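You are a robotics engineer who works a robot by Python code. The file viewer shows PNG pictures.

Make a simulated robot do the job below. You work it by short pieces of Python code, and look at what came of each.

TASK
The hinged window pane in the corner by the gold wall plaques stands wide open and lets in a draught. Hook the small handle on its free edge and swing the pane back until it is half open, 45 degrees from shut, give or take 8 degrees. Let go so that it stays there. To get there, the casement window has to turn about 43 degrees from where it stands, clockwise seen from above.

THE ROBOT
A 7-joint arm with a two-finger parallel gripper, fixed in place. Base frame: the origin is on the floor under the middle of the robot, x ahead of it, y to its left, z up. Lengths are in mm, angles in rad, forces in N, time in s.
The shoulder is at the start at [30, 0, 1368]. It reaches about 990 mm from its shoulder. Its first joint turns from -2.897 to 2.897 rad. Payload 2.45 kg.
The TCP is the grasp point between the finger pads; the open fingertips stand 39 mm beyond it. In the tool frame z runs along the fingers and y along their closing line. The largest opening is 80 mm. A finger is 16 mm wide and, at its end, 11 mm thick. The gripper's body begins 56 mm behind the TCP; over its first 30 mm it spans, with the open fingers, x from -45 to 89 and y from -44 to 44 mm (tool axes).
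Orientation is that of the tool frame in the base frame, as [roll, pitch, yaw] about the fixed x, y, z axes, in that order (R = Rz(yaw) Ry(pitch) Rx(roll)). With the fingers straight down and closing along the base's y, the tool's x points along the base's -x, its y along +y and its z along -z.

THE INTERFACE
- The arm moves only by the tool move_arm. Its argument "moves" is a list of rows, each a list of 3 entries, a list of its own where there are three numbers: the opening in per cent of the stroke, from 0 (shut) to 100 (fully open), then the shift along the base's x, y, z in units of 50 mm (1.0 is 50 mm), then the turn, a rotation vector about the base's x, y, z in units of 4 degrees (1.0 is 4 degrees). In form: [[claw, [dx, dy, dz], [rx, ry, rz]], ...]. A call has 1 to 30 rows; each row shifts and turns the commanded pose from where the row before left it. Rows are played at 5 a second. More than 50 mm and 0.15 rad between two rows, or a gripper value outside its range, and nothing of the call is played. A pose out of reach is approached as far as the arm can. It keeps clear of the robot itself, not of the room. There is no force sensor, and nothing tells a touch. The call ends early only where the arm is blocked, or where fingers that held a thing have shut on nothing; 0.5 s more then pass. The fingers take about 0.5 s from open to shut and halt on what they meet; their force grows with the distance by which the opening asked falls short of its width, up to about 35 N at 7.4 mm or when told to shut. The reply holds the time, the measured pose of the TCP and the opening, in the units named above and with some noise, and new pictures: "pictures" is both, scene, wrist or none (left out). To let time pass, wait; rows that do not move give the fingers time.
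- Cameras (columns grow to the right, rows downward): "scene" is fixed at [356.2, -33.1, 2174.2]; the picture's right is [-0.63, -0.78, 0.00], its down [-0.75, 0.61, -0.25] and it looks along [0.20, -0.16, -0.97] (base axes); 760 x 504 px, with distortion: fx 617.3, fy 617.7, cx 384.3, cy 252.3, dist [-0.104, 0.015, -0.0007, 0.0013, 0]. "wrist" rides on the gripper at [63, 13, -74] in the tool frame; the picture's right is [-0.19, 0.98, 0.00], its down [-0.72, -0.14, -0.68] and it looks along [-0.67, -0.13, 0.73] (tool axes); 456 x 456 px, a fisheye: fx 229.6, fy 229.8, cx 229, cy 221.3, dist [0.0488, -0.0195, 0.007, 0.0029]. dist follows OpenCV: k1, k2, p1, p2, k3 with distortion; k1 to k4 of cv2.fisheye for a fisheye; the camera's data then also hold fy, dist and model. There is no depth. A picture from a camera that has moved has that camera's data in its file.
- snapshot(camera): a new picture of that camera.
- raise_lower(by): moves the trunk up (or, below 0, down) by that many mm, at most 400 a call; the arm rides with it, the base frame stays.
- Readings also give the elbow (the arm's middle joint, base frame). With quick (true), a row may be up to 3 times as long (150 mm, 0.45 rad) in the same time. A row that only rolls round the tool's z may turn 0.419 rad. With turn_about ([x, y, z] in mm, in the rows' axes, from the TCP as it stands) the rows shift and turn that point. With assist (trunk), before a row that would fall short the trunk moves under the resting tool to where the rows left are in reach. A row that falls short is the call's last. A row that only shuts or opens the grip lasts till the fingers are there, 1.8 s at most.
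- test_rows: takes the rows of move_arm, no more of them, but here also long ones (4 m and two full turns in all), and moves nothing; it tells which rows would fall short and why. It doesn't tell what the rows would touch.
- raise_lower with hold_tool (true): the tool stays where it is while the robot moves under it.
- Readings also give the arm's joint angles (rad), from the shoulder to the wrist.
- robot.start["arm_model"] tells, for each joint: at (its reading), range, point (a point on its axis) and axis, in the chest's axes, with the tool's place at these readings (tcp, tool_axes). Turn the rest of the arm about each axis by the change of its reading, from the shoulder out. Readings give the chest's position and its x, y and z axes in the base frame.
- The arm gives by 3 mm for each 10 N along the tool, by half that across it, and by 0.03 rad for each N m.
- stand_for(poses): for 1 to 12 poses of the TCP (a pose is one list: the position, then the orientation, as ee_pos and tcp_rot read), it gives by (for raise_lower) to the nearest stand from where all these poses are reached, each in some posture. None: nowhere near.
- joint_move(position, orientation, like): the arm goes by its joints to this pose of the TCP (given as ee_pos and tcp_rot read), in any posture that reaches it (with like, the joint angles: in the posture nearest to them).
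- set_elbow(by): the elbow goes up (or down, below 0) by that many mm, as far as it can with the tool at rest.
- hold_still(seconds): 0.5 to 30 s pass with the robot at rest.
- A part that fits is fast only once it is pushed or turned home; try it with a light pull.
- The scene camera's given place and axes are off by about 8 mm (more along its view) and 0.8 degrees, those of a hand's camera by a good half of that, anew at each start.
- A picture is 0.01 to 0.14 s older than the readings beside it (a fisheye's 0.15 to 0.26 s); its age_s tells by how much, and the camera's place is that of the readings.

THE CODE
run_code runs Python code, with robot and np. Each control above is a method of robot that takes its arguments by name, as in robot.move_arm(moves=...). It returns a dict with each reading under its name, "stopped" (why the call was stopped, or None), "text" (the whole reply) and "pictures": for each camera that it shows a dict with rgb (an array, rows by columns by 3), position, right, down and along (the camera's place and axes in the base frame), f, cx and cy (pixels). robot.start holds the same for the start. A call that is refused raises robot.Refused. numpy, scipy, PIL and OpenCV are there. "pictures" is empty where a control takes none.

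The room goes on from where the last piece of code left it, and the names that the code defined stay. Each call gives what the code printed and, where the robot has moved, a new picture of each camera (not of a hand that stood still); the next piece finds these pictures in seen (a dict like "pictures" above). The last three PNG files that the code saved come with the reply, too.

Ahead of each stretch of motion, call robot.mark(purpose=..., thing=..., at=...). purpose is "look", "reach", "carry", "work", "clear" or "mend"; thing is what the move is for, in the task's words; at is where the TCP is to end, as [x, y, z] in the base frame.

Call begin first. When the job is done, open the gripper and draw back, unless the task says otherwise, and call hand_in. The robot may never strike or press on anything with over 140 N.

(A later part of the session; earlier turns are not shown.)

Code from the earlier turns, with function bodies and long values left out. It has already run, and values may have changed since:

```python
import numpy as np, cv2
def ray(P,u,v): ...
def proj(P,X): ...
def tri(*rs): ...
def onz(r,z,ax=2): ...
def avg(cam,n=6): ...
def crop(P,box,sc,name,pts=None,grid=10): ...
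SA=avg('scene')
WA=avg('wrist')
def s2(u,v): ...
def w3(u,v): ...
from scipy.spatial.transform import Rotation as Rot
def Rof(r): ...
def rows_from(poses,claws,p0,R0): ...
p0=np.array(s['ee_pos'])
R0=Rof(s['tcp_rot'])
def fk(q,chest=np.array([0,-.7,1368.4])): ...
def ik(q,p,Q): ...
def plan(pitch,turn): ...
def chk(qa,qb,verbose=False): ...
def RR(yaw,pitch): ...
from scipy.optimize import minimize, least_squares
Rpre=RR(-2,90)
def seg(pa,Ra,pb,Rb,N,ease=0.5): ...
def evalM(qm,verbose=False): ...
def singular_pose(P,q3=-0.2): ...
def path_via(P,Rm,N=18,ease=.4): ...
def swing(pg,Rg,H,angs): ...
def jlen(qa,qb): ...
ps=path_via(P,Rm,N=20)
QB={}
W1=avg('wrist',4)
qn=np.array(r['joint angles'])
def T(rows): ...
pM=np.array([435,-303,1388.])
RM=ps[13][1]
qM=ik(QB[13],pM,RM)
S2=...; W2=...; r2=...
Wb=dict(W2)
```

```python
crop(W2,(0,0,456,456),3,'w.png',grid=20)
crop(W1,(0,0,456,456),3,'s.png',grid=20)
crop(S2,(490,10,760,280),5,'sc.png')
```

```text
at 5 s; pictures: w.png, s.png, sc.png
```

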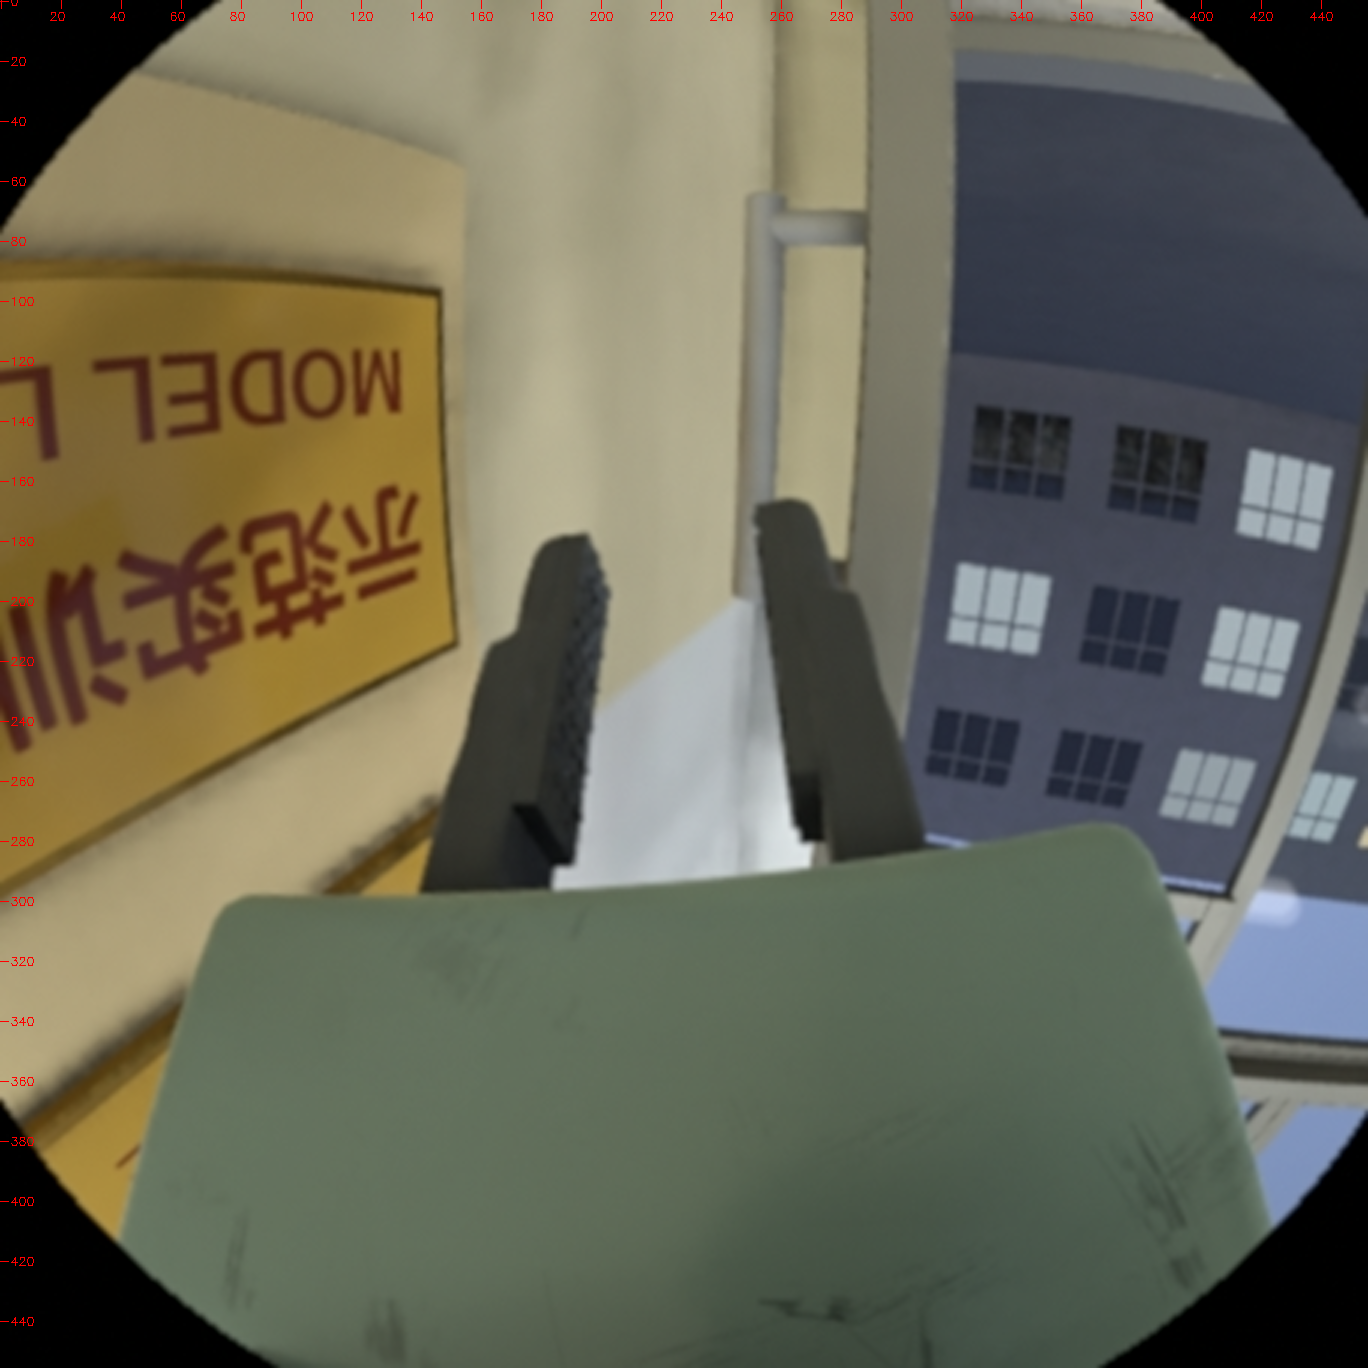

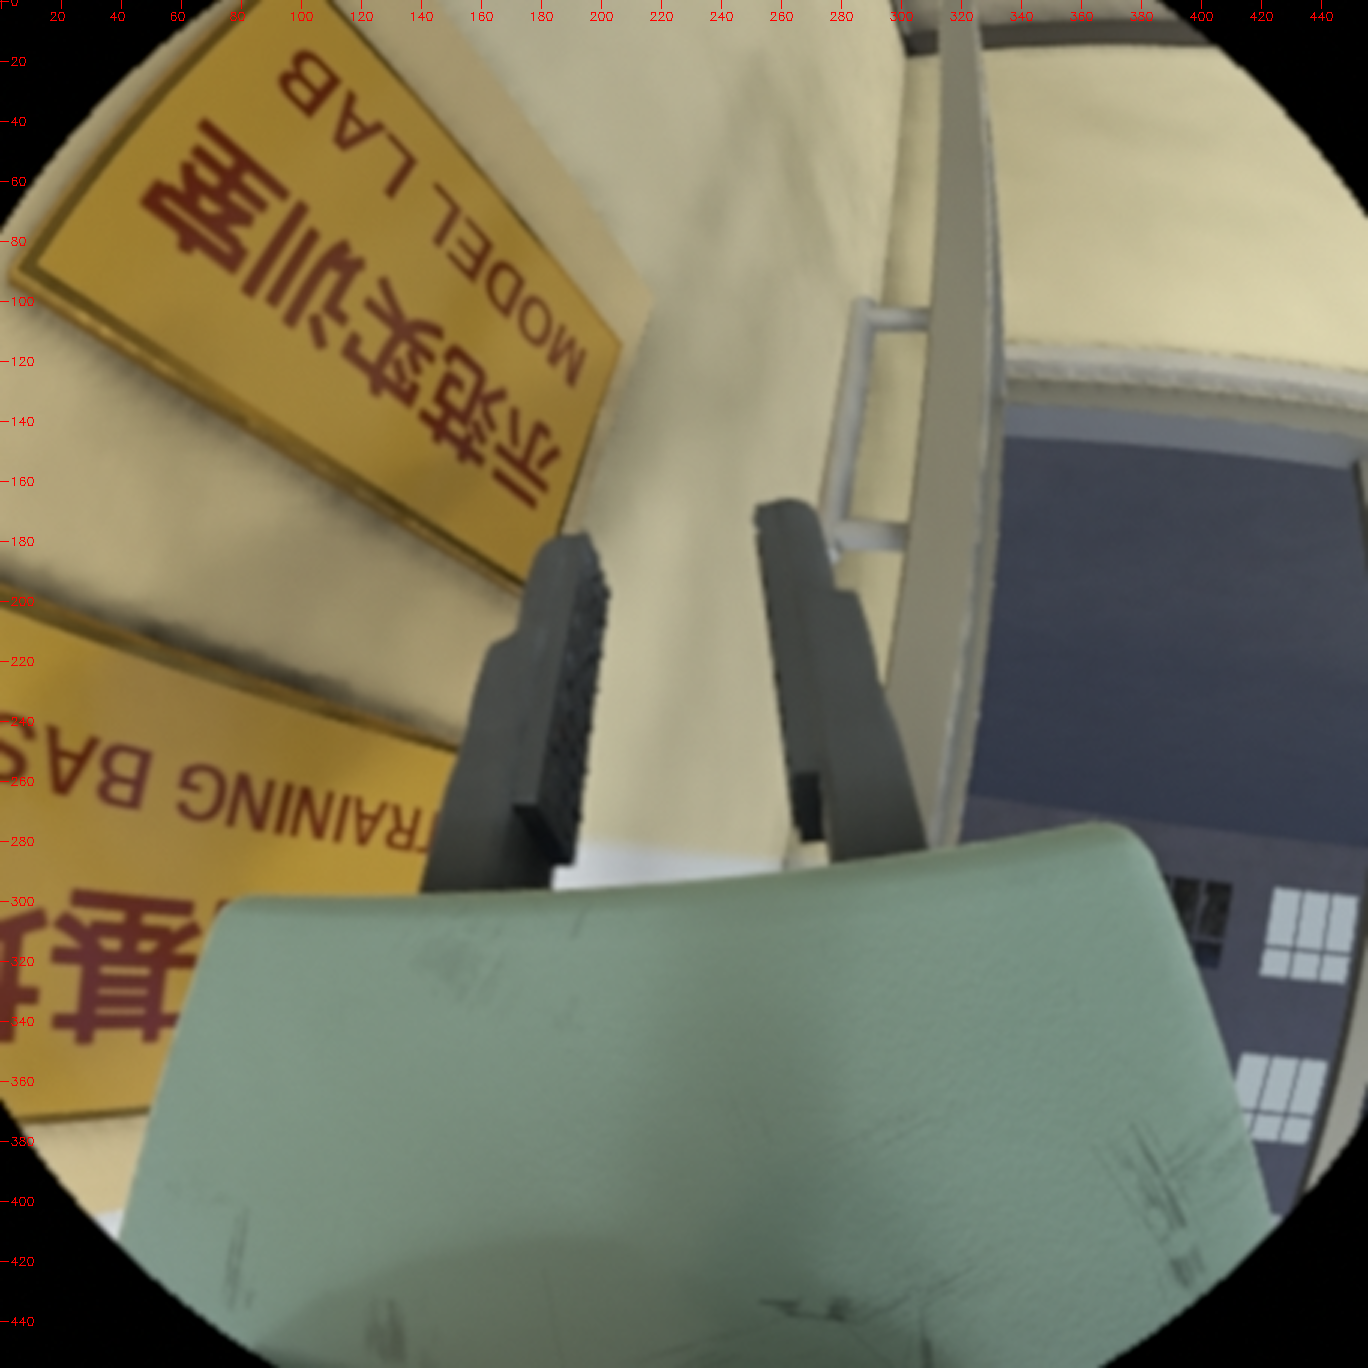

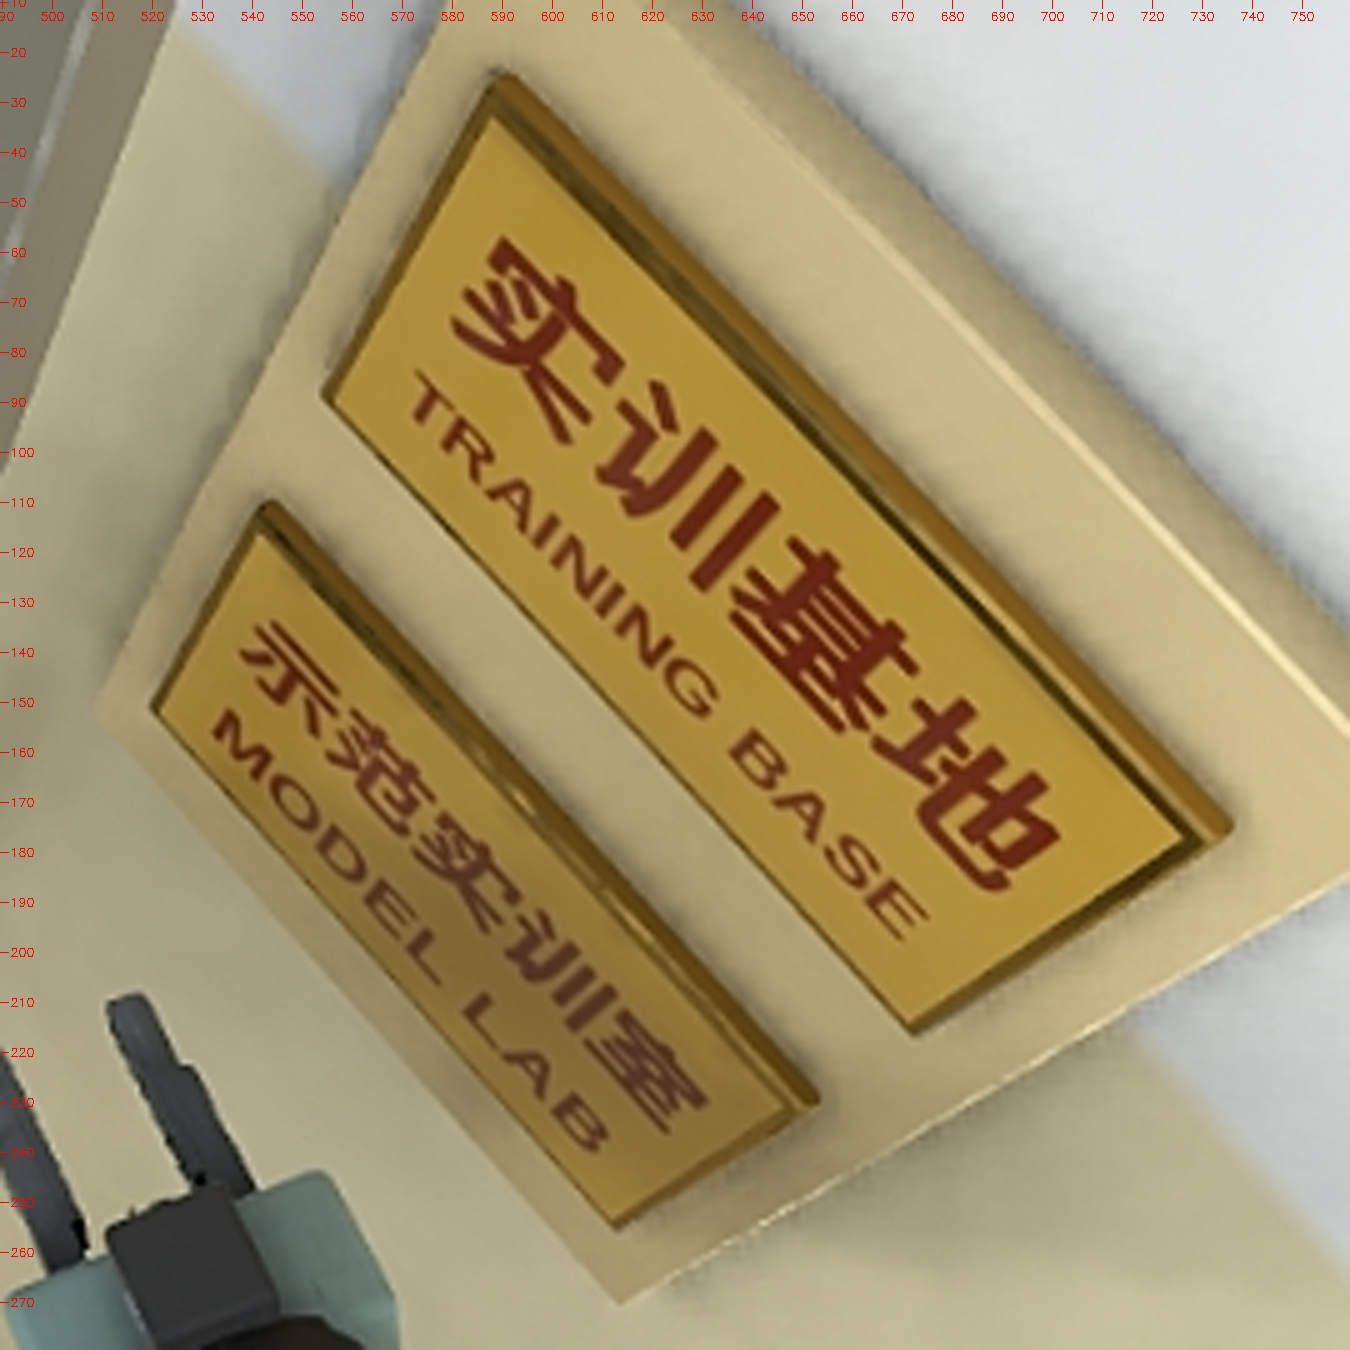

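```python
def z5(u,v): return (490+(u+.5)/5-.5,10+(v+.5)/5-.5)
def axes(P): return np.array([P['right'],P['down'],P['along']]).T
Rct=R0.inv().as_matrix()@axes(WA);pct=R0.inv().apply(WA['position']-p0);print(pct,Rof(r2['tcp_rot']).inv().apply(W2['position']-r2['ee_pos']))
WT=dict(WA);WT['position']=pct;WT['right'],WT['down'],WT['along']=Rct.T
def corr(P,v):
    A=axes(P);Q=dict(P);Q['position']=P['position']+A@v[:3]
    B=A@Rot.from_rotvec(np.radians(v[3:6])).as_matrix();Q['right'],Q['down'],Q['along']=B.T;return Q
cams={'S':SA,'A':WA,'1':W1,'2':W2,'T':WT}
obs={
'postlo':{'A':(249,166.8),'1':(286.8,105.6),'2':(254.7,75.3)},
'posthi':{'A':(253.2,199.6),'1':(276.5,177),'2':(250.2,189)},
'htop':{'S':(470.7,161),'A':(253.8,203.6),'2':(249.7,199.3)},
'hbot':{'S':(458.5,192),'A':(248.5,164),'1':(287,100),'2':(255,64.3)},
'c+':{'S':(425,263.3),'A':(258,109)},
'c-':{'S':(432.7,258),'A':(251.8,109.3)},
'plfb':{'S':z5(150,708),'A':w3(572,523),'1':w3(623,344),'2':w3(442,289)},
'plft':{'S':z5(260,508),'A':w3(537,667),'2':w3(458,645)},
'plnb':{'S':z5(617,1230),'A':w3(465,182)},
'plnt':{'S':z5(821,1102),'A':w3(334,219),'1':w3(8,284)},
'pufb':{'S':z5(321,396),'A':w3(514,776)},
'punb':{'S':z5(913,1037),'A':w3(253,255)},
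'bnb':{'S':z5(620,1304),'A':w3(465,144)},
'bfb':{'S':z5(92,712),'1':w3(654,298),'2':w3(465,165)},
'mat':{'S':s2(323,903),'A':w3(1102,257)},
'skirt':{'S':s2(719,372),'A':w3(688,430),'1':w3(906,57)},
'tile':{'S':s2(413,624),'A':w3(955,373)},
}
names=list(obs)
X0=np.array([tri(*[ray(cams[c],*uv) for c,uv in obs[n].items()])[0] for n in names])
fing=[((8,40,None),(324,216.5)),((-8,40,None),(320.5,240.5)),((8,-40,None),(129.5,242.5)),((-8,-40,None),(144.5,262)),
((8,40,39),(292.3,148.5)),((8,-40,39),(160,171.5)),((-8,-40,39),(167,189)),
((8,14.45,39),(251.5,168)),((8,-14.45,39),(195,177.7)),((-8,-14.45,39),(202.5,196)),((8,-14.45,None),(178.5,267.8)),((-8,-14.45,None),(190.5,287.7)),((-8,14.45,None),(266,280))]
def unpack(v):
    C={k:corr(P,v[:6] if k=='S' else v[6:12]) for k,P in cams.items()}
    return C,dict(zip(names,v[14:].reshape(-1,3)))
vl=[[(425,263.3),s2(1024,0)],[(432.7,258),s2(1059,0)],[(300,100),s2(551,0)],[s2(176,409),s2(0,284)]]
def res(v,useF=True):
    C,X=unpack(v);e=[]
    for n in names:
        for c,uv in obs[n].items(): e+=list((proj(C[c],X[n])[0]-uv)/.7)
    for (x,y,z),uv in fing:
        e+=list((proj(C['T'],np.array([x,y+np.sign(y)*v[13],v[12] if z is None else z],float))[0]-uv)/(1.2 if useF else 100))
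    e+=[X['mat'][2]/4,X['tile'][2]/3,v[13]/1]
    for a in('posthi','htop','hbot'): e+=list((X[a]-X['postlo'])[:2]/.3)
    e+=[(X['plfb']-X['plnb'])[2]/.7,(X['pufb']-X['punb'])[2]/.7,(X['c+']-X['c-'])[2]/.5]
    for a,b in vl[:2]:
        n=np.cross(ray(C['S'],*a)[1],ray(C['S'],*b)[1]);e.append(n[2]/np.linalg.norm(n)/.002)
    e+=list(v[:3]/np.array([6,6,10]))+list(v[3:6]/.6)+list(v[6:9]/3.5)+list(v[9:12]/.35)
    return np.array(e)
v0=np.r_[np.zeros(12),-15,0,X0.ravel()]
for useF in(False,True):
    sol=least_squares(res,v0,loss='soft_l1',args=(useF,));v=sol.x;C,X=unpack(v)
    print(v[:14].round(2),sol.cost)
    for n in names: print(n,X[n].round(1),{c:(proj(C[c],X[n])[0]-uv).round(1).tolist() for c,uv in obs[n].items()})
print([(proj(C['T'],np.array([x,y+np.sign(y)*v[13],v[12] if z is None else z],float))[0]-uv).round(1).tolist() for (x,y,z),uv in fing])
R2=Rof(r2['tcp_rot'])
pp=proj(C['S'],R2.apply([[x,y,39] for x in(-8,8) for y in(-25.5,-14.5,14.5,25.5)])+r2['ee_pos'])
crop(S2,(470,195,560,275),12,'sc.png',pts=pp)
```

```text
[ 62.99559543  10.86945712 -73.89357115] [ 63.22699658  11.40844003 -74.01847337]
[-4.130e+00 -2.690e+00  3.770e+00 -7.700e-01  3.500e-01 -1.010e+00
 -1.190e+00  5.700e-01 -1.522e+01 -2.200e-01  2.900e-01 -2.300e-01
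 -2.789e+01  1.000e-02] 13.045288499239447
postlo [ 532.5 -322.5 1297. ] {'A': [-0.0, -0.5], '1': [0.2, 0.0], '2': [-0.3, 0.1]}
posthi [ 532.5 -322.5 1398.6] {'A': [0.5, 0.4], '1': [-0.7, -0.3], '2': [0.1, 0.0]}
htop [ 532.4 -322.6 1408.3] {'S': [-0.2, 0.1], 'A': [0.4, 0.4], '2': [0.0, -0.1]}
hbot [ 532.5 -322.5 1286.8] {'S': [0.3, -0.3], 'A': [0.1, -0.3], '1': [0.8, -0.0], '2': [-0.3, 0.0]}
c+ [ 516.2 -270.8  996. ] {'S': [0.0, -0.0], 'A': [0.0, -0.0]}
c- [ 514.9 -289.2  996. ] {'S': [0.0, 0.1], 'A': [-0.1, 0.2]}
plfb [ 521.2 -430.4 1308.6] {'S': [0.0, -0.0], 'A': [0.1, 0.1], '1': [-0.1, -0.1], '2': [0.1, 0.1]}
plft [ 521.8 -431.8 1436.8] {'S': [-0.1, 0.5], 'A': [-0.5, 0.4], '2': [0.1, -0.1]}
plnb [ 314.1 -430.3 1308.6] {'S': [-0.8, 0.2], 'A': [-0.9, -0.1]}
plnt [ 312.4 -436.5 1438.8] {'S': [0.0, -0.3], 'A': [0.3, 0.2], '1': [-0.2, -0.1]}
pufb [ 521.3 -430.2 1501.2] {'S': [0.3, -0.2], 'A': [0.3, -0.2]}
punb [ 313.6 -430.5 1501.2] {'S': [0.1, 0.1], 'A': [0.1, 0.1]}
bnb [ 293.6 -435.7 1266.6] {'S': [-0.0, -0.0], 'A': [-0.0, -0.0]}
bfb [ 541.6 -438.5 1257. ] {'S': [-0.0, -0.3], '1': [0.2, -0.7], '2': [-0.0, 0.2]}
mat [6.904e+02 6.544e+02 3.000e-01] {'S': [-0.1, 0.1], 'A': [-0.4, 0.1]}
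skirt [ 998.1 -447.7   98.8] {'S': [0.0, -0.1], 'A': [0.0, -0.2], '1': [0.1, 0.0]}
tile [ 9.896e+02  2.521e+02 -2.000e-01] {'S': [0.2, 0.1], 'A': [0.2, 0.7]}
[ -8.94   0.25  -2.26  -0.79   0.36  -1.01   3.21   0.58 -18.    -0.21
   0.29  -0.21 -21.71   3.17] 120.79760869361729
postlo [ 533.2 -317.9 1295.5] {'A': [-0.1, -0.6], '1': [0.1, 0.1], '2': [-0.3, 0.0]}
posthi [ 533.2 -317.9 1397.8] {'A': [0.4, 0.2], '1': [-0.9, -0.1], '2': [0.2, -0.1]}
htop [ 533.2 -318.  1407.7] {'S': [-0.3, 0.1], 'A': [0.3, 0.3], '2': [0.0, -0.1]}
hbot [ 533.3 -317.9 1285.2] {'S': [0.2, -0.2], 'A': [0.1, -0.4], '1': [0.7, 0.1], '2': [-0.3, 0.0]}
c+ [ 516.6 -265.7  993.1] {'S': [0.0, -0.0], 'A': [0.0, -0.0]}
c- [ 515.3 -284.2  993.1] {'S': [0.0, 0.1], 'A': [-0.1, 0.2]}
plfb [ 521.9 -426.6 1307.1] {'S': [-0.0, 0.0], 'A': [0.2, -0.0], '1': [-0.3, -0.0], '2': [0.1, 0.0]}
plft [ 522.6 -428.1 1436.4] {'S': [-0.2, 0.4], 'A': [-0.5, 0.3], '2': [0.1, -0.0]}
plnb [ 313.1 -426.7 1307.1] {'S': [-0.8, 0.2], 'A': [-0.9, -0.0]}
plnt [ 311.5 -433.3 1437.6] {'S': [0.0, -0.4], 'A': [0.4, 0.4], '1': [-0.5, -0.3]}
pufb [ 521.9 -426.3 1501.8] {'S': [0.3, -0.3], 'A': [0.4, -0.2]}
punb [ 312.6 -426.6 1501.8] {'S': [0.3, 0.2], 'A': [0.2, 0.2]}
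bnb [ 292.5 -431.9 1265.1] {'S': [0.0, 0.1], 'A': [0.0, 0.1]}
bfb [ 542.4 -434.7 1255.2] {'S': [-0.1, -0.2], '1': [0.0, -0.6], '2': [-0.0, 0.2]}
mat [6.902e+02 6.628e+02 1.000e-01] {'S': [-0.0, 0.1], 'A': [-0.1, 0.1]}
skirt [1001.4 -443.6   90. ] {'S': [0.0, -0.1], 'A': [0.0, -0.2], '1': [0.1, 0.0]}
tile [ 9.901e+02  2.594e+02 -3.000e-01] {'S': [0.3, 0.1], 'A': [0.4, 0.8]}
[[0.1, 1.1], [0.1, 2.6], [-0.2, 1.2], [-0.3, 2.3], [0.2, 2.1], [-1.5, 2.0], [-0.2, 3.7], [-0.2, -11.7], [0.6, -11.8], [-0.5, -9.6], [1.4, -30.5], [0.7, -27.9], [-0.3, -29.0]]
at 5 s; pictures: sc.png
```

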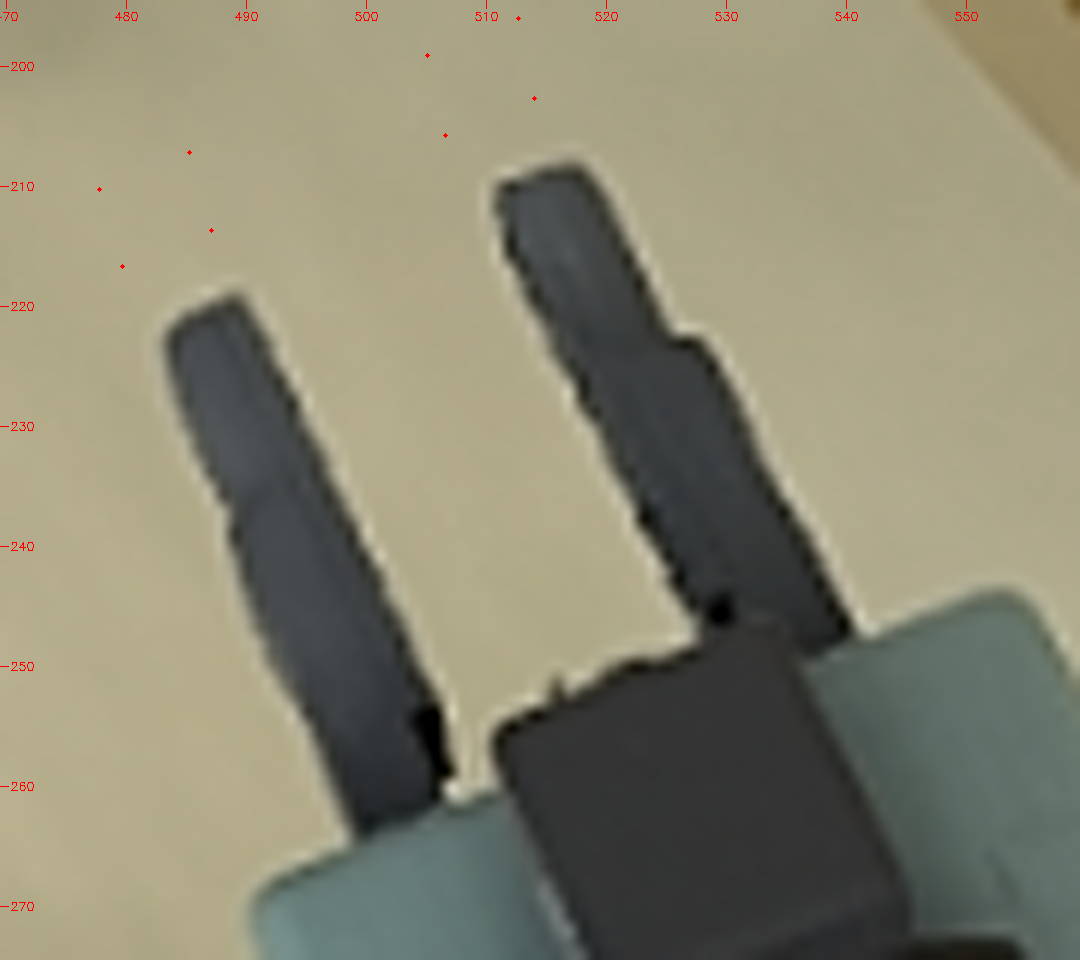

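```python
def unpack(v):
    C={k:corr(P,v[:6] if k=='S' else v[6:12]) for k,P in cams.items()}
    return C,dict(zip(names,v[15:].reshape(-1,3)))
def fpt(v,x,y,z): return np.array([x,y+np.sign(y)*v[13],(v[12] if z is None else z)+(v[14] if abs(y)<30 else 0)],float)
sf=[((-8,14.45,39),(489.5,218.7)),((-8,-14.45,39),(510.7,209.8))]
def res(v):
    C,X=unpack(v);e=[]
    for n in names:
        for c,uv in obs[n].items(): e+=list((proj(C[c],X[n])[0]-uv)/.5)
    for f,uv in fing: e+=list((proj(C['T'],fpt(v,*f))[0]-uv)/1.2)
    e+=list((proj(C['S'],R2.apply(fpt(v,*sf[0][0]))+r2['ee_pos'])[0]-sf[0][1])/1.2)
    e+=[X['mat'][2]/4,X['tile'][2]/3,v[13]/1]
    for a in('posthi','htop','hbot'): e+=list((X[a]-X['postlo'])[:2]/.3)
    e+=[(X['plfb']-X['plnb'])[2]/.7,(X['pufb']-X['punb'])[2]/.7,(X['c+']-X['c-'])[2]/.5]
    for a,b in vl[:2]:
        n=np.cross(ray(C['S'],*a)[1],ray(C['S'],*b)[1]);e.append(n[2]/np.linalg.norm(n)/.002)
    e+=list(v[:3]/np.array([8,8,20]))+list(v[3:6]/.8)+list(v[6:9]/np.array([4.5,4.5,12]))+list(v[9:12]/.45)
    return np.array(e)
sol=least_squares(res,np.r_[np.zeros(12),-15,0,-10,X0.ravel()],loss='soft_l1');V=sol.x;C,X=unpack(V)
print(V[:15].round(2),sol.cost)
for n in names: print(n,X[n].round(1))
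print([(proj(C['T'],fpt(V,*f))[0]-uv).round(1).tolist() for f,uv in fing])
print(proj(C['S'],R2.apply(fpt(V,*sf[0][0]))+r2['ee_pos']))
def vline(*rs):
    A=[];b=[]
    for o,d in rs:
        n=np.array([-d[1],d[0]]);n/=np.linalg.norm(n);A.append(n);b.append(n@o[:2])
    x=np.linalg.lstsq(np.array(A),np.array(b),rcond=None)[0];return x.round(1),(np.array(A)@x-b).round(1)
print('edge -y',vline(ray(C['S'],470.3,155),ray(C['S'],456,195),ray(C['2'],288.5,60),ray(C['2'],285.5,150),ray(C['1'],308,130),ray(C['A'],275,200)))
print('edge +y',vline(ray(C['S'],465,142),ray(C['S'],435,232),ray(C['2'],317.5,60),ray(C['2'],313,150),ray(C['1'],327.3,130),ray(C['A'],292.5,200)))
print('bar sides',[onz(ray(C['2'],u,120),X['postlo'][0],0) for u in (246.8,260.2)])
zb=X['c+'][2]
print('rail bottom +y',[onz(ray(C['S'],*p),zb) for p in [(425,263.3),(344,159.5),(303,108),(300,102)]])
print('inner corner rail/hinge stile +y',tri(ray(C['S'],300.3,97),ray(C['1'],334.3,133)))
print('inner corner -y',tri(ray(C['S'],306.5,92.5),ray(C['A'],261.5,221)))
for z in(zb+30,zb+40,zb+50): print(z,onz(ray(C['S'],300.3,97),z),onz(ray(C['S'],306.5,92.5),z),onz(ray(C['S'],347,159.5),z),onz(ray(C['S'],415.5,247),z))
crop(S2,(0,0,460,330),3,'s.png',grid=20)
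```

```text
[ -7.9   -1.92   4.45  -0.76   0.36  -0.99   2.9    1.19 -14.93  -0.3
   0.32  -0.28 -21.35   1.49 -15.87] 24.410964216581984
postlo [ 533.9 -318.7 1297.9]
posthi [ 533.8 -318.6 1399.3]
htop [ 533.8 -318.8 1409.2]
hbot [ 533.9 -318.7 1287.7]
c+ [ 517.8 -267.1  997.9]
c- [ 516.5 -285.5  997.9]
plfb [ 522.7 -426.3 1309.6]
plft [ 523.2 -427.7 1437.7]
plnb [ 316.1 -426.3 1309.6]
plnt [ 314.5 -432.9 1438.7]
pufb [ 522.8 -426.1 1501.9]
punb [ 315.4 -426.4 1501.9]
bnb [ 295.6 -432.1 1266.5]
bfb [ 543.  -434.5 1258.1]
mat [6.927e+02 6.571e+02 6.000e-01]
skirt [ 997.6 -443.4  106.6]
tile [ 9.918e+02  2.551e+02 -2.000e-01]
[[-0.4, -0.8], [-0.6, 1.6], [0.8, -0.8], [1.0, 1.0], [-0.7, -0.3], [-0.1, -0.8], [1.2, 1.4], [0.2, -0.8], [-0.1, -1.0], [-0.3, 2.8], [-1.4, -1.5], [0.1, 0.5], [1.4, 0.7]]
[[488.41230284 217.92360483]]
edge -y (array([ 518.9, -287.8]), array([ 0. ,  0.6, -0.2, -0.7, -0.9,  1.5]))
edge +y (array([ 517.6, -266. ]), array([ 0.2, -0.2, -0.3, -0.3,  0.4,  0.2]))
bar sides [array([ 533.9, -324.4, 1337.7]), array([ 533.9, -312.4, 1337.4])]
rail bottom +y [array([ 517.8, -267.1,  997.9]), array([ 787.6, -274.2,  997.9]), array([ 932.9, -276.8,  997.9]), array([ 948.1, -280.1,  997.9])]
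inner corner rail/hinge stile +y (array([ 940.7, -280.2, 1030.4]), [0.1, 0.1])
inner corner -y (array([ 953.2, -302.9, 1008.8]), [1.7, 1.7])
1027.944442433451 [ 942.  -280.8 1027.9] [ 942.4 -296.9 1027.9] [ 773.1 -272.6 1027.9] [ 549.8 -266.9 1027.9]
1037.944442433451 [ 936.9 -278.6 1037.9] [ 937.3 -294.5 1037.9] [ 769.5 -270.5 1037.9] [ 548.2 -264.8 1037.9]
1047.944442433451 [ 931.9 -276.4 1047.9] [ 932.2 -292.2 1047.9] [ 765.9 -268.4 1047.9] [ 546.6 -262.7 1047.9]
at 5 s; pictures: s.png
```

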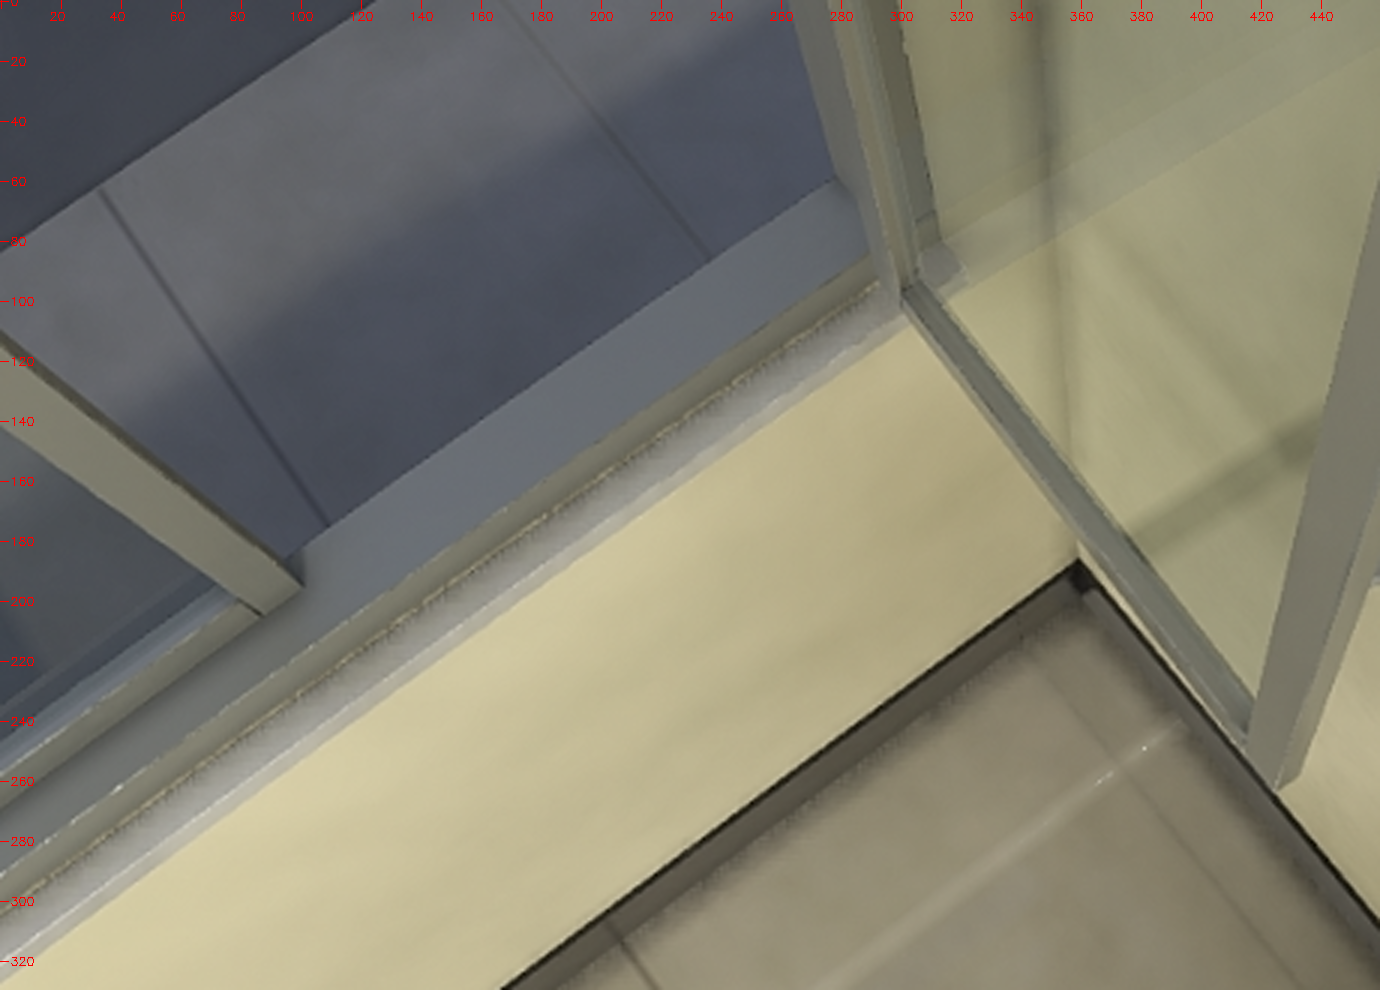

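```python
for n,p in dict(tip_in=(251.5,168),tip_out=(272,173),step_in=(277,195),step_out=(285,198),mid=(293,228),mid2=(300,248),base=(307,276),pad=(264,258)).items():
    print(n,onz(ray(C['T'],*p),8,0))
B=np.array([533.8,-318.9,1348.6]);H=np.array([973,-292,0.])
zg=Rpre.as_matrix()[:,2]
Ppre=B-58*zg;pg=B-5*zg
leg=seg(pM,RM,Ppre,Rpre,7,.4)
sw=swing(pg,Rpre,H,np.linspace(0,43,10))
back=[(sw[-1][0]-d*sw[-1][1].as_matrix()[:,2],sw[-1][1]) for d in(40,80,120)]
print(robot.test_rows(moves=rows_from(leg+sw+back,[28]*30,pM,RM))['text'])
q=np.array(r2['joint angles'])
for p,Q in leg+sw+back:
    q=ik(q,p,Q);print(p.round(),q.round(2),fk(q)[2][3].round())
```

```text
tip_in [ 8.  15.8 22.3]
tip_out [ 8.  25.7 14.4]
step_in [ 8.  25.3 -4.2]
step_out [ 8.  28.4 -7.1]
mid [  8.   28.1 -25.6]
mid2 [  8.   28.7 -35.6]
base [  8.   28.6 -47.2]
pad [  8.   15.7 -37.8]
every row is in reach
[ 439. -304. 1384.] [ 0.68  0.19 -0.13  2.45 -0.64 -0.8   0.15] [ 115.  -76. 1760.]
[ 445. -306. 1378.] [ 0.71  0.24 -0.13  2.44 -0.69 -0.91  0.19] [ 128.  -92. 1753.]
[ 452. -309. 1372.] [ 0.74  0.31 -0.13  2.42 -0.74 -1.03  0.21] [ 144. -112. 1744.]
[ 459. -311. 1365.] [ 0.77  0.38 -0.12  2.39 -0.79 -1.15  0.23] [ 160. -133. 1731.]
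[ 466. -313. 1358.] [ 0.79  0.45 -0.11  2.36 -0.83 -1.26  0.25] [ 174. -154. 1718.]
[ 472. -315. 1353.] [ 0.82  0.5  -0.1   2.32 -0.86 -1.35  0.25] [ 185. -171. 1705.]
[ 476. -317. 1349.] [ 0.83  0.55 -0.09  2.3  -0.88 -1.41  0.26] [ 192. -184. 1694.]
[ 529. -319. 1349.] [ 0.77  0.59 -0.05  2.19 -0.8  -1.33  0.28] [ 213. -182. 1684.]
[ 528. -282. 1349.] [ 0.71  0.55 -0.01  2.3  -0.62 -1.33  0.17] [ 215. -159. 1695.]
[ 531. -245. 1349.] [ 0.63  0.52  0.04  2.38 -0.4  -1.34  0.08] [ 220. -137. 1702.]
[ 536. -208. 1349.] [ 0.53  0.5   0.09  2.43 -0.17 -1.36 -0.01] [ 228. -114. 1706.]
[ 545. -172. 1349.] [ 0.43  0.5   0.15  2.45  0.07 -1.38 -0.09] [ 239.  -90. 1707.]
[ 556. -137. 1349.] [ 0.33  0.51  0.21  2.43  0.31 -1.4  -0.16] [ 251.  -68. 1704.]
[ 570. -102. 1349.] [ 0.24  0.53  0.27  2.38  0.53 -1.43 -0.24] [ 265.  -46. 1699.]
[ 588.  -69. 1349.] [ 0.15  0.57  0.32  2.29  0.73 -1.46 -0.33] [ 280.  -27. 1689.]
[ 607.  -38. 1349.] [ 0.08  0.62  0.35  2.18  0.89 -1.5  -0.41] [ 297.   -8. 1676.]
[ 630.   -9. 1349.] [ 0.02  0.69  0.37  2.04  1.02 -1.54 -0.5 ] [ 315.    9. 1660.]
[ 602.   20. 1349.] [-0.03  0.67  0.41  2.1   1.08 -1.61 -0.48] [ 309.   23. 1665.]
[ 573.   48. 1349.] [-0.08  0.66  0.44  2.14  1.15 -1.67 -0.46] [ 303.   38. 1668.]
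[ 545.   76. 1349.] [-0.13  0.65  0.48  2.18  1.22 -1.73 -0.44] [ 299.   53. 1670.]
at 5 s; pictures: scene, wrist
```

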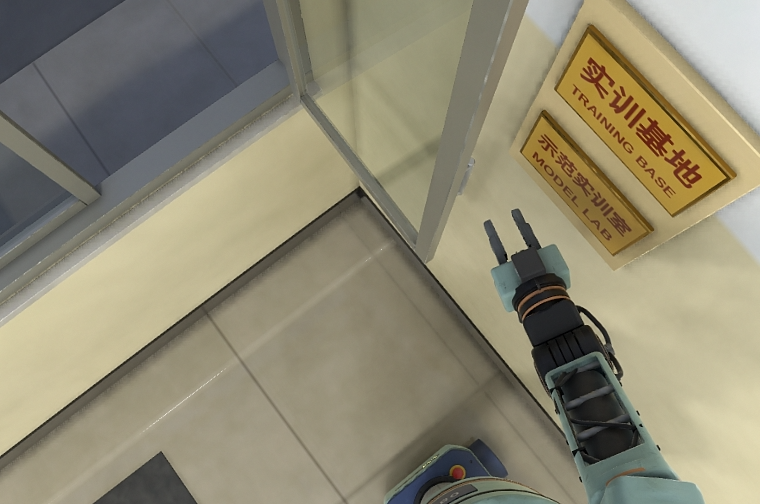

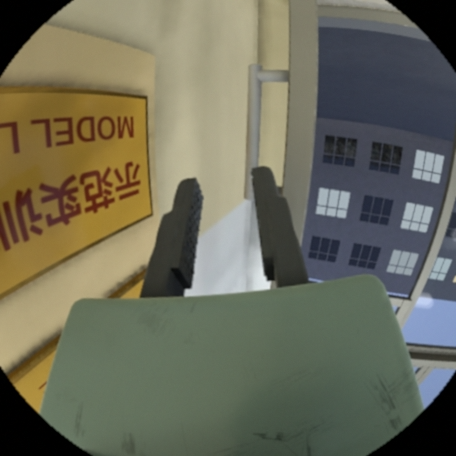

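```python
robot.mark(purpose='reach',thing='small handle on the window pane',at=pg.round().tolist())
r=robot.move_arm(moves=rows_from(leg,[28]*7,pM,RM))
print(r['text']);r3=r
W3=avg('wrist',4);S3=avg('scene',4)
C3=corr(W3,V[6:12])
R3=Rof(r['tcp_rot']);print(Ppre,np.degrees((R3*Rpre.inv()).as_rotvec()))
zs=np.arange(1290,1410,10.)
pts=np.vstack([[[533.8,-318.7+d,z] for z in zs] for d in(-6,6)]+[[[518.9,-287.8,z] for z in zs],[[517.6,-266,z] for z in zs]])
crop(C3,(140,0,340,300),5,'w.png',pts=proj(C3,pts))
crop(S3,(420,130,560,260),8,'s.png')
```

```text
clock: 6.9
ee_pos: [475.6, -316.4, 1348.4]
tcp_rot: [2.265, 1.568, 2.226]
grip_width: 23.0
joint angles: [0.871, 0.545, -0.037, 2.295, -0.883, -1.391, 0.244]
elbow: [185.5, -186.2, 1694.3]
joints allow a turn about the tool's z of: [5.585, -4.014]
trunk travel left (down, up): [-397.0, 143.0]
chest position: [-0.1, -0.6, 1368.6]
chest axes: [[1.0, 0.0002, -0.0002], [-0.0002, 1.0, 0.0], [0.0002, 0.0, 1.0]]
[ 475.83533203 -316.87582919 1348.6       ] [ 0.12684047  0.09788386 -0.23453525]
at 7 s; pictures: scene, wrist, w.png, s.png
```

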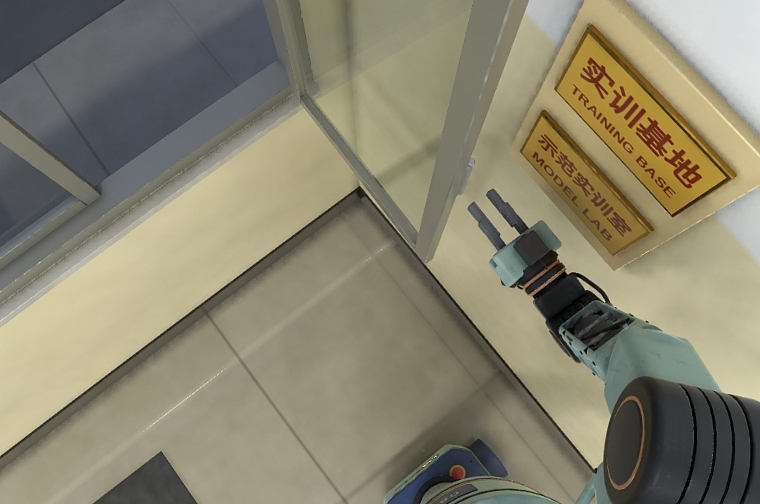

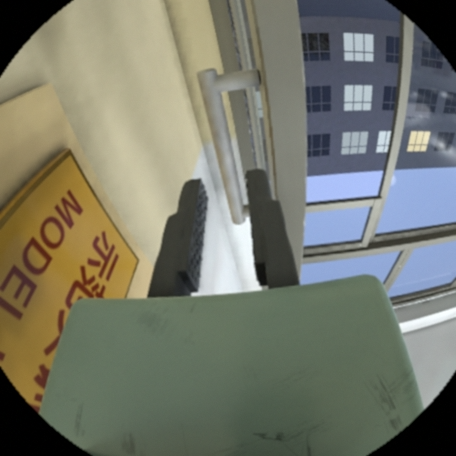

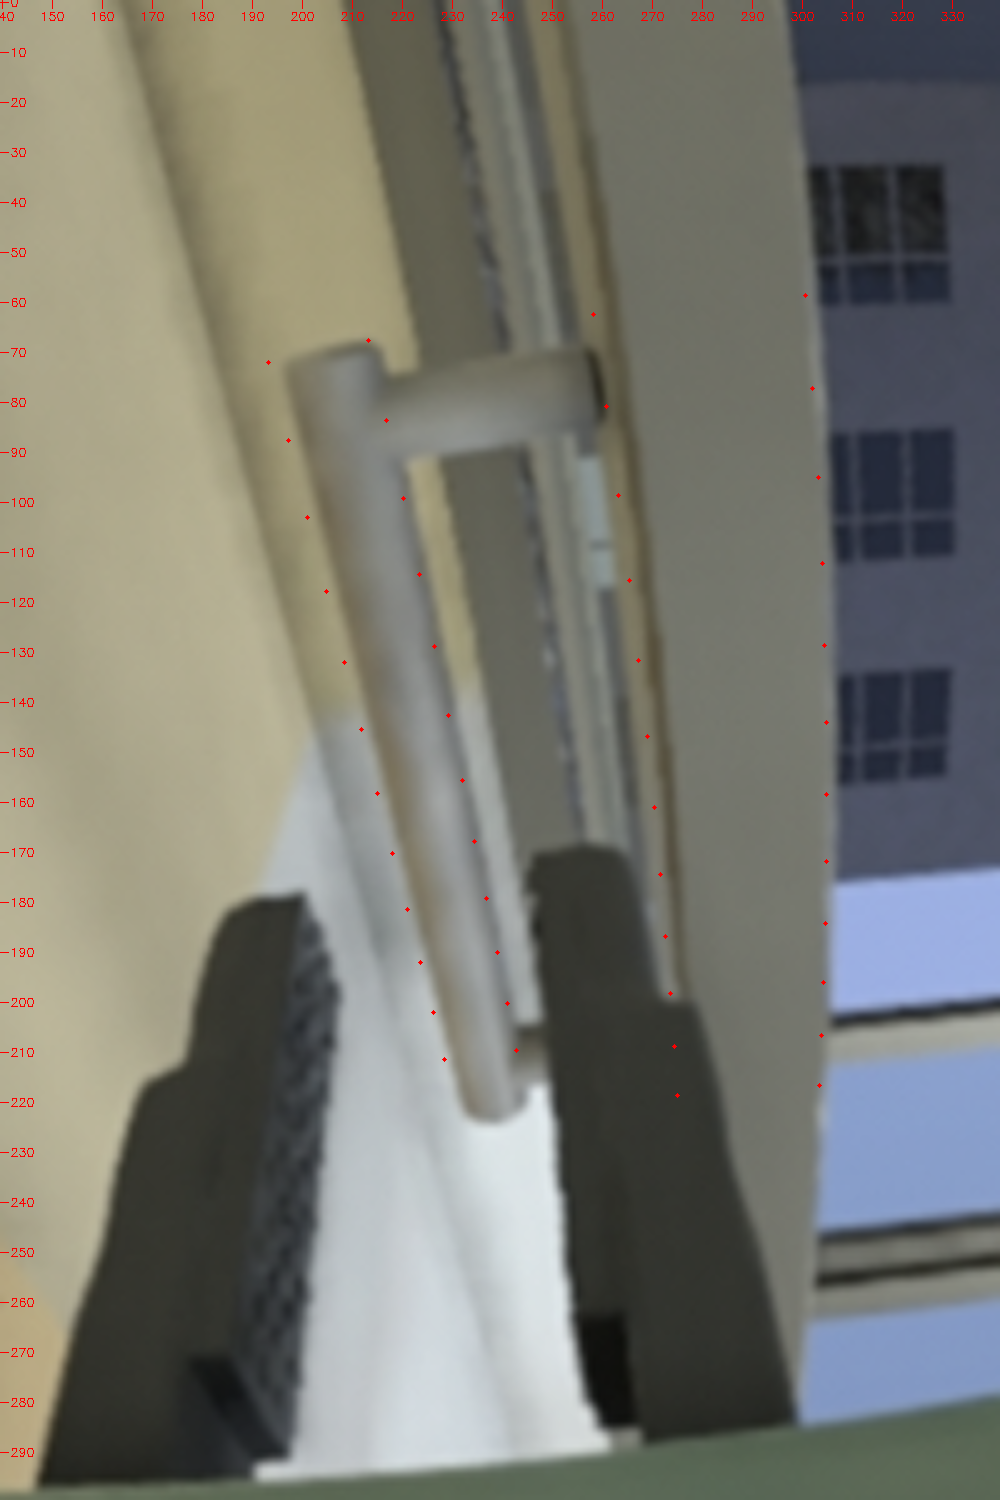

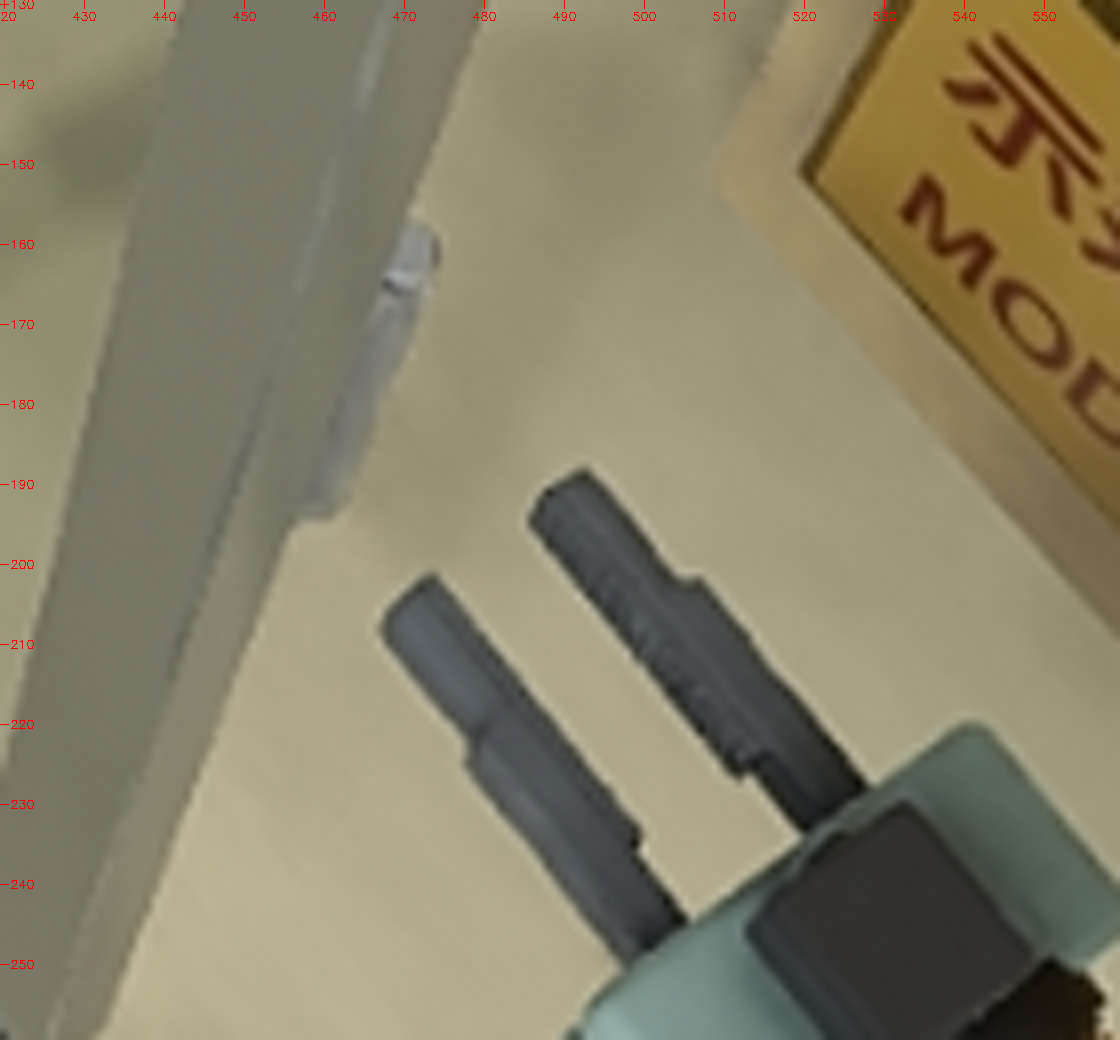

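```python
B=np.array([533.8,-318.0,1348.6]);pg=B-2*zg
robot.mark(purpose='reach',thing='small handle on the window pane',at=pg.round().tolist())
leg=seg(Ppre,Rpre,pg,Rpre,5,.6)+[(pg,Rpre)]
r=robot.move_arm(moves=rows_from(leg,[28]*5+[10],Ppre,Rpre))
print(r['text']);r4=r
W4=avg('wrist',4);S4=avg('scene',4)
crop(W4,(140,0,340,300),4,'w.png')
crop(S4,(420,130,560,260),8,'s.png')
```

```text
clock: 9.2
ee_pos: [532.9, -316.9, 1349.8]
tcp_rot: [2.719, 1.569, 2.678]
grip_width: 11.7
joint angles: [0.806, 0.586, 0.003, 2.183, -0.801, -1.302, 0.264]
elbow: [206.2, -187.1, 1683.9]
joints allow a turn about the tool's z of: [5.585, -5.061]
trunk travel left (down, up): [-397.0, 143.0]
chest position: [-0.0, -0.8, 1368.6]
chest axes: [[1.0, 0.0, -0.0003], [0.0, 1.0, 0.0001], [0.0003, -0.0001, 1.0]]
at 9 s; pictures: scene, wrist, w.png, s.png
```

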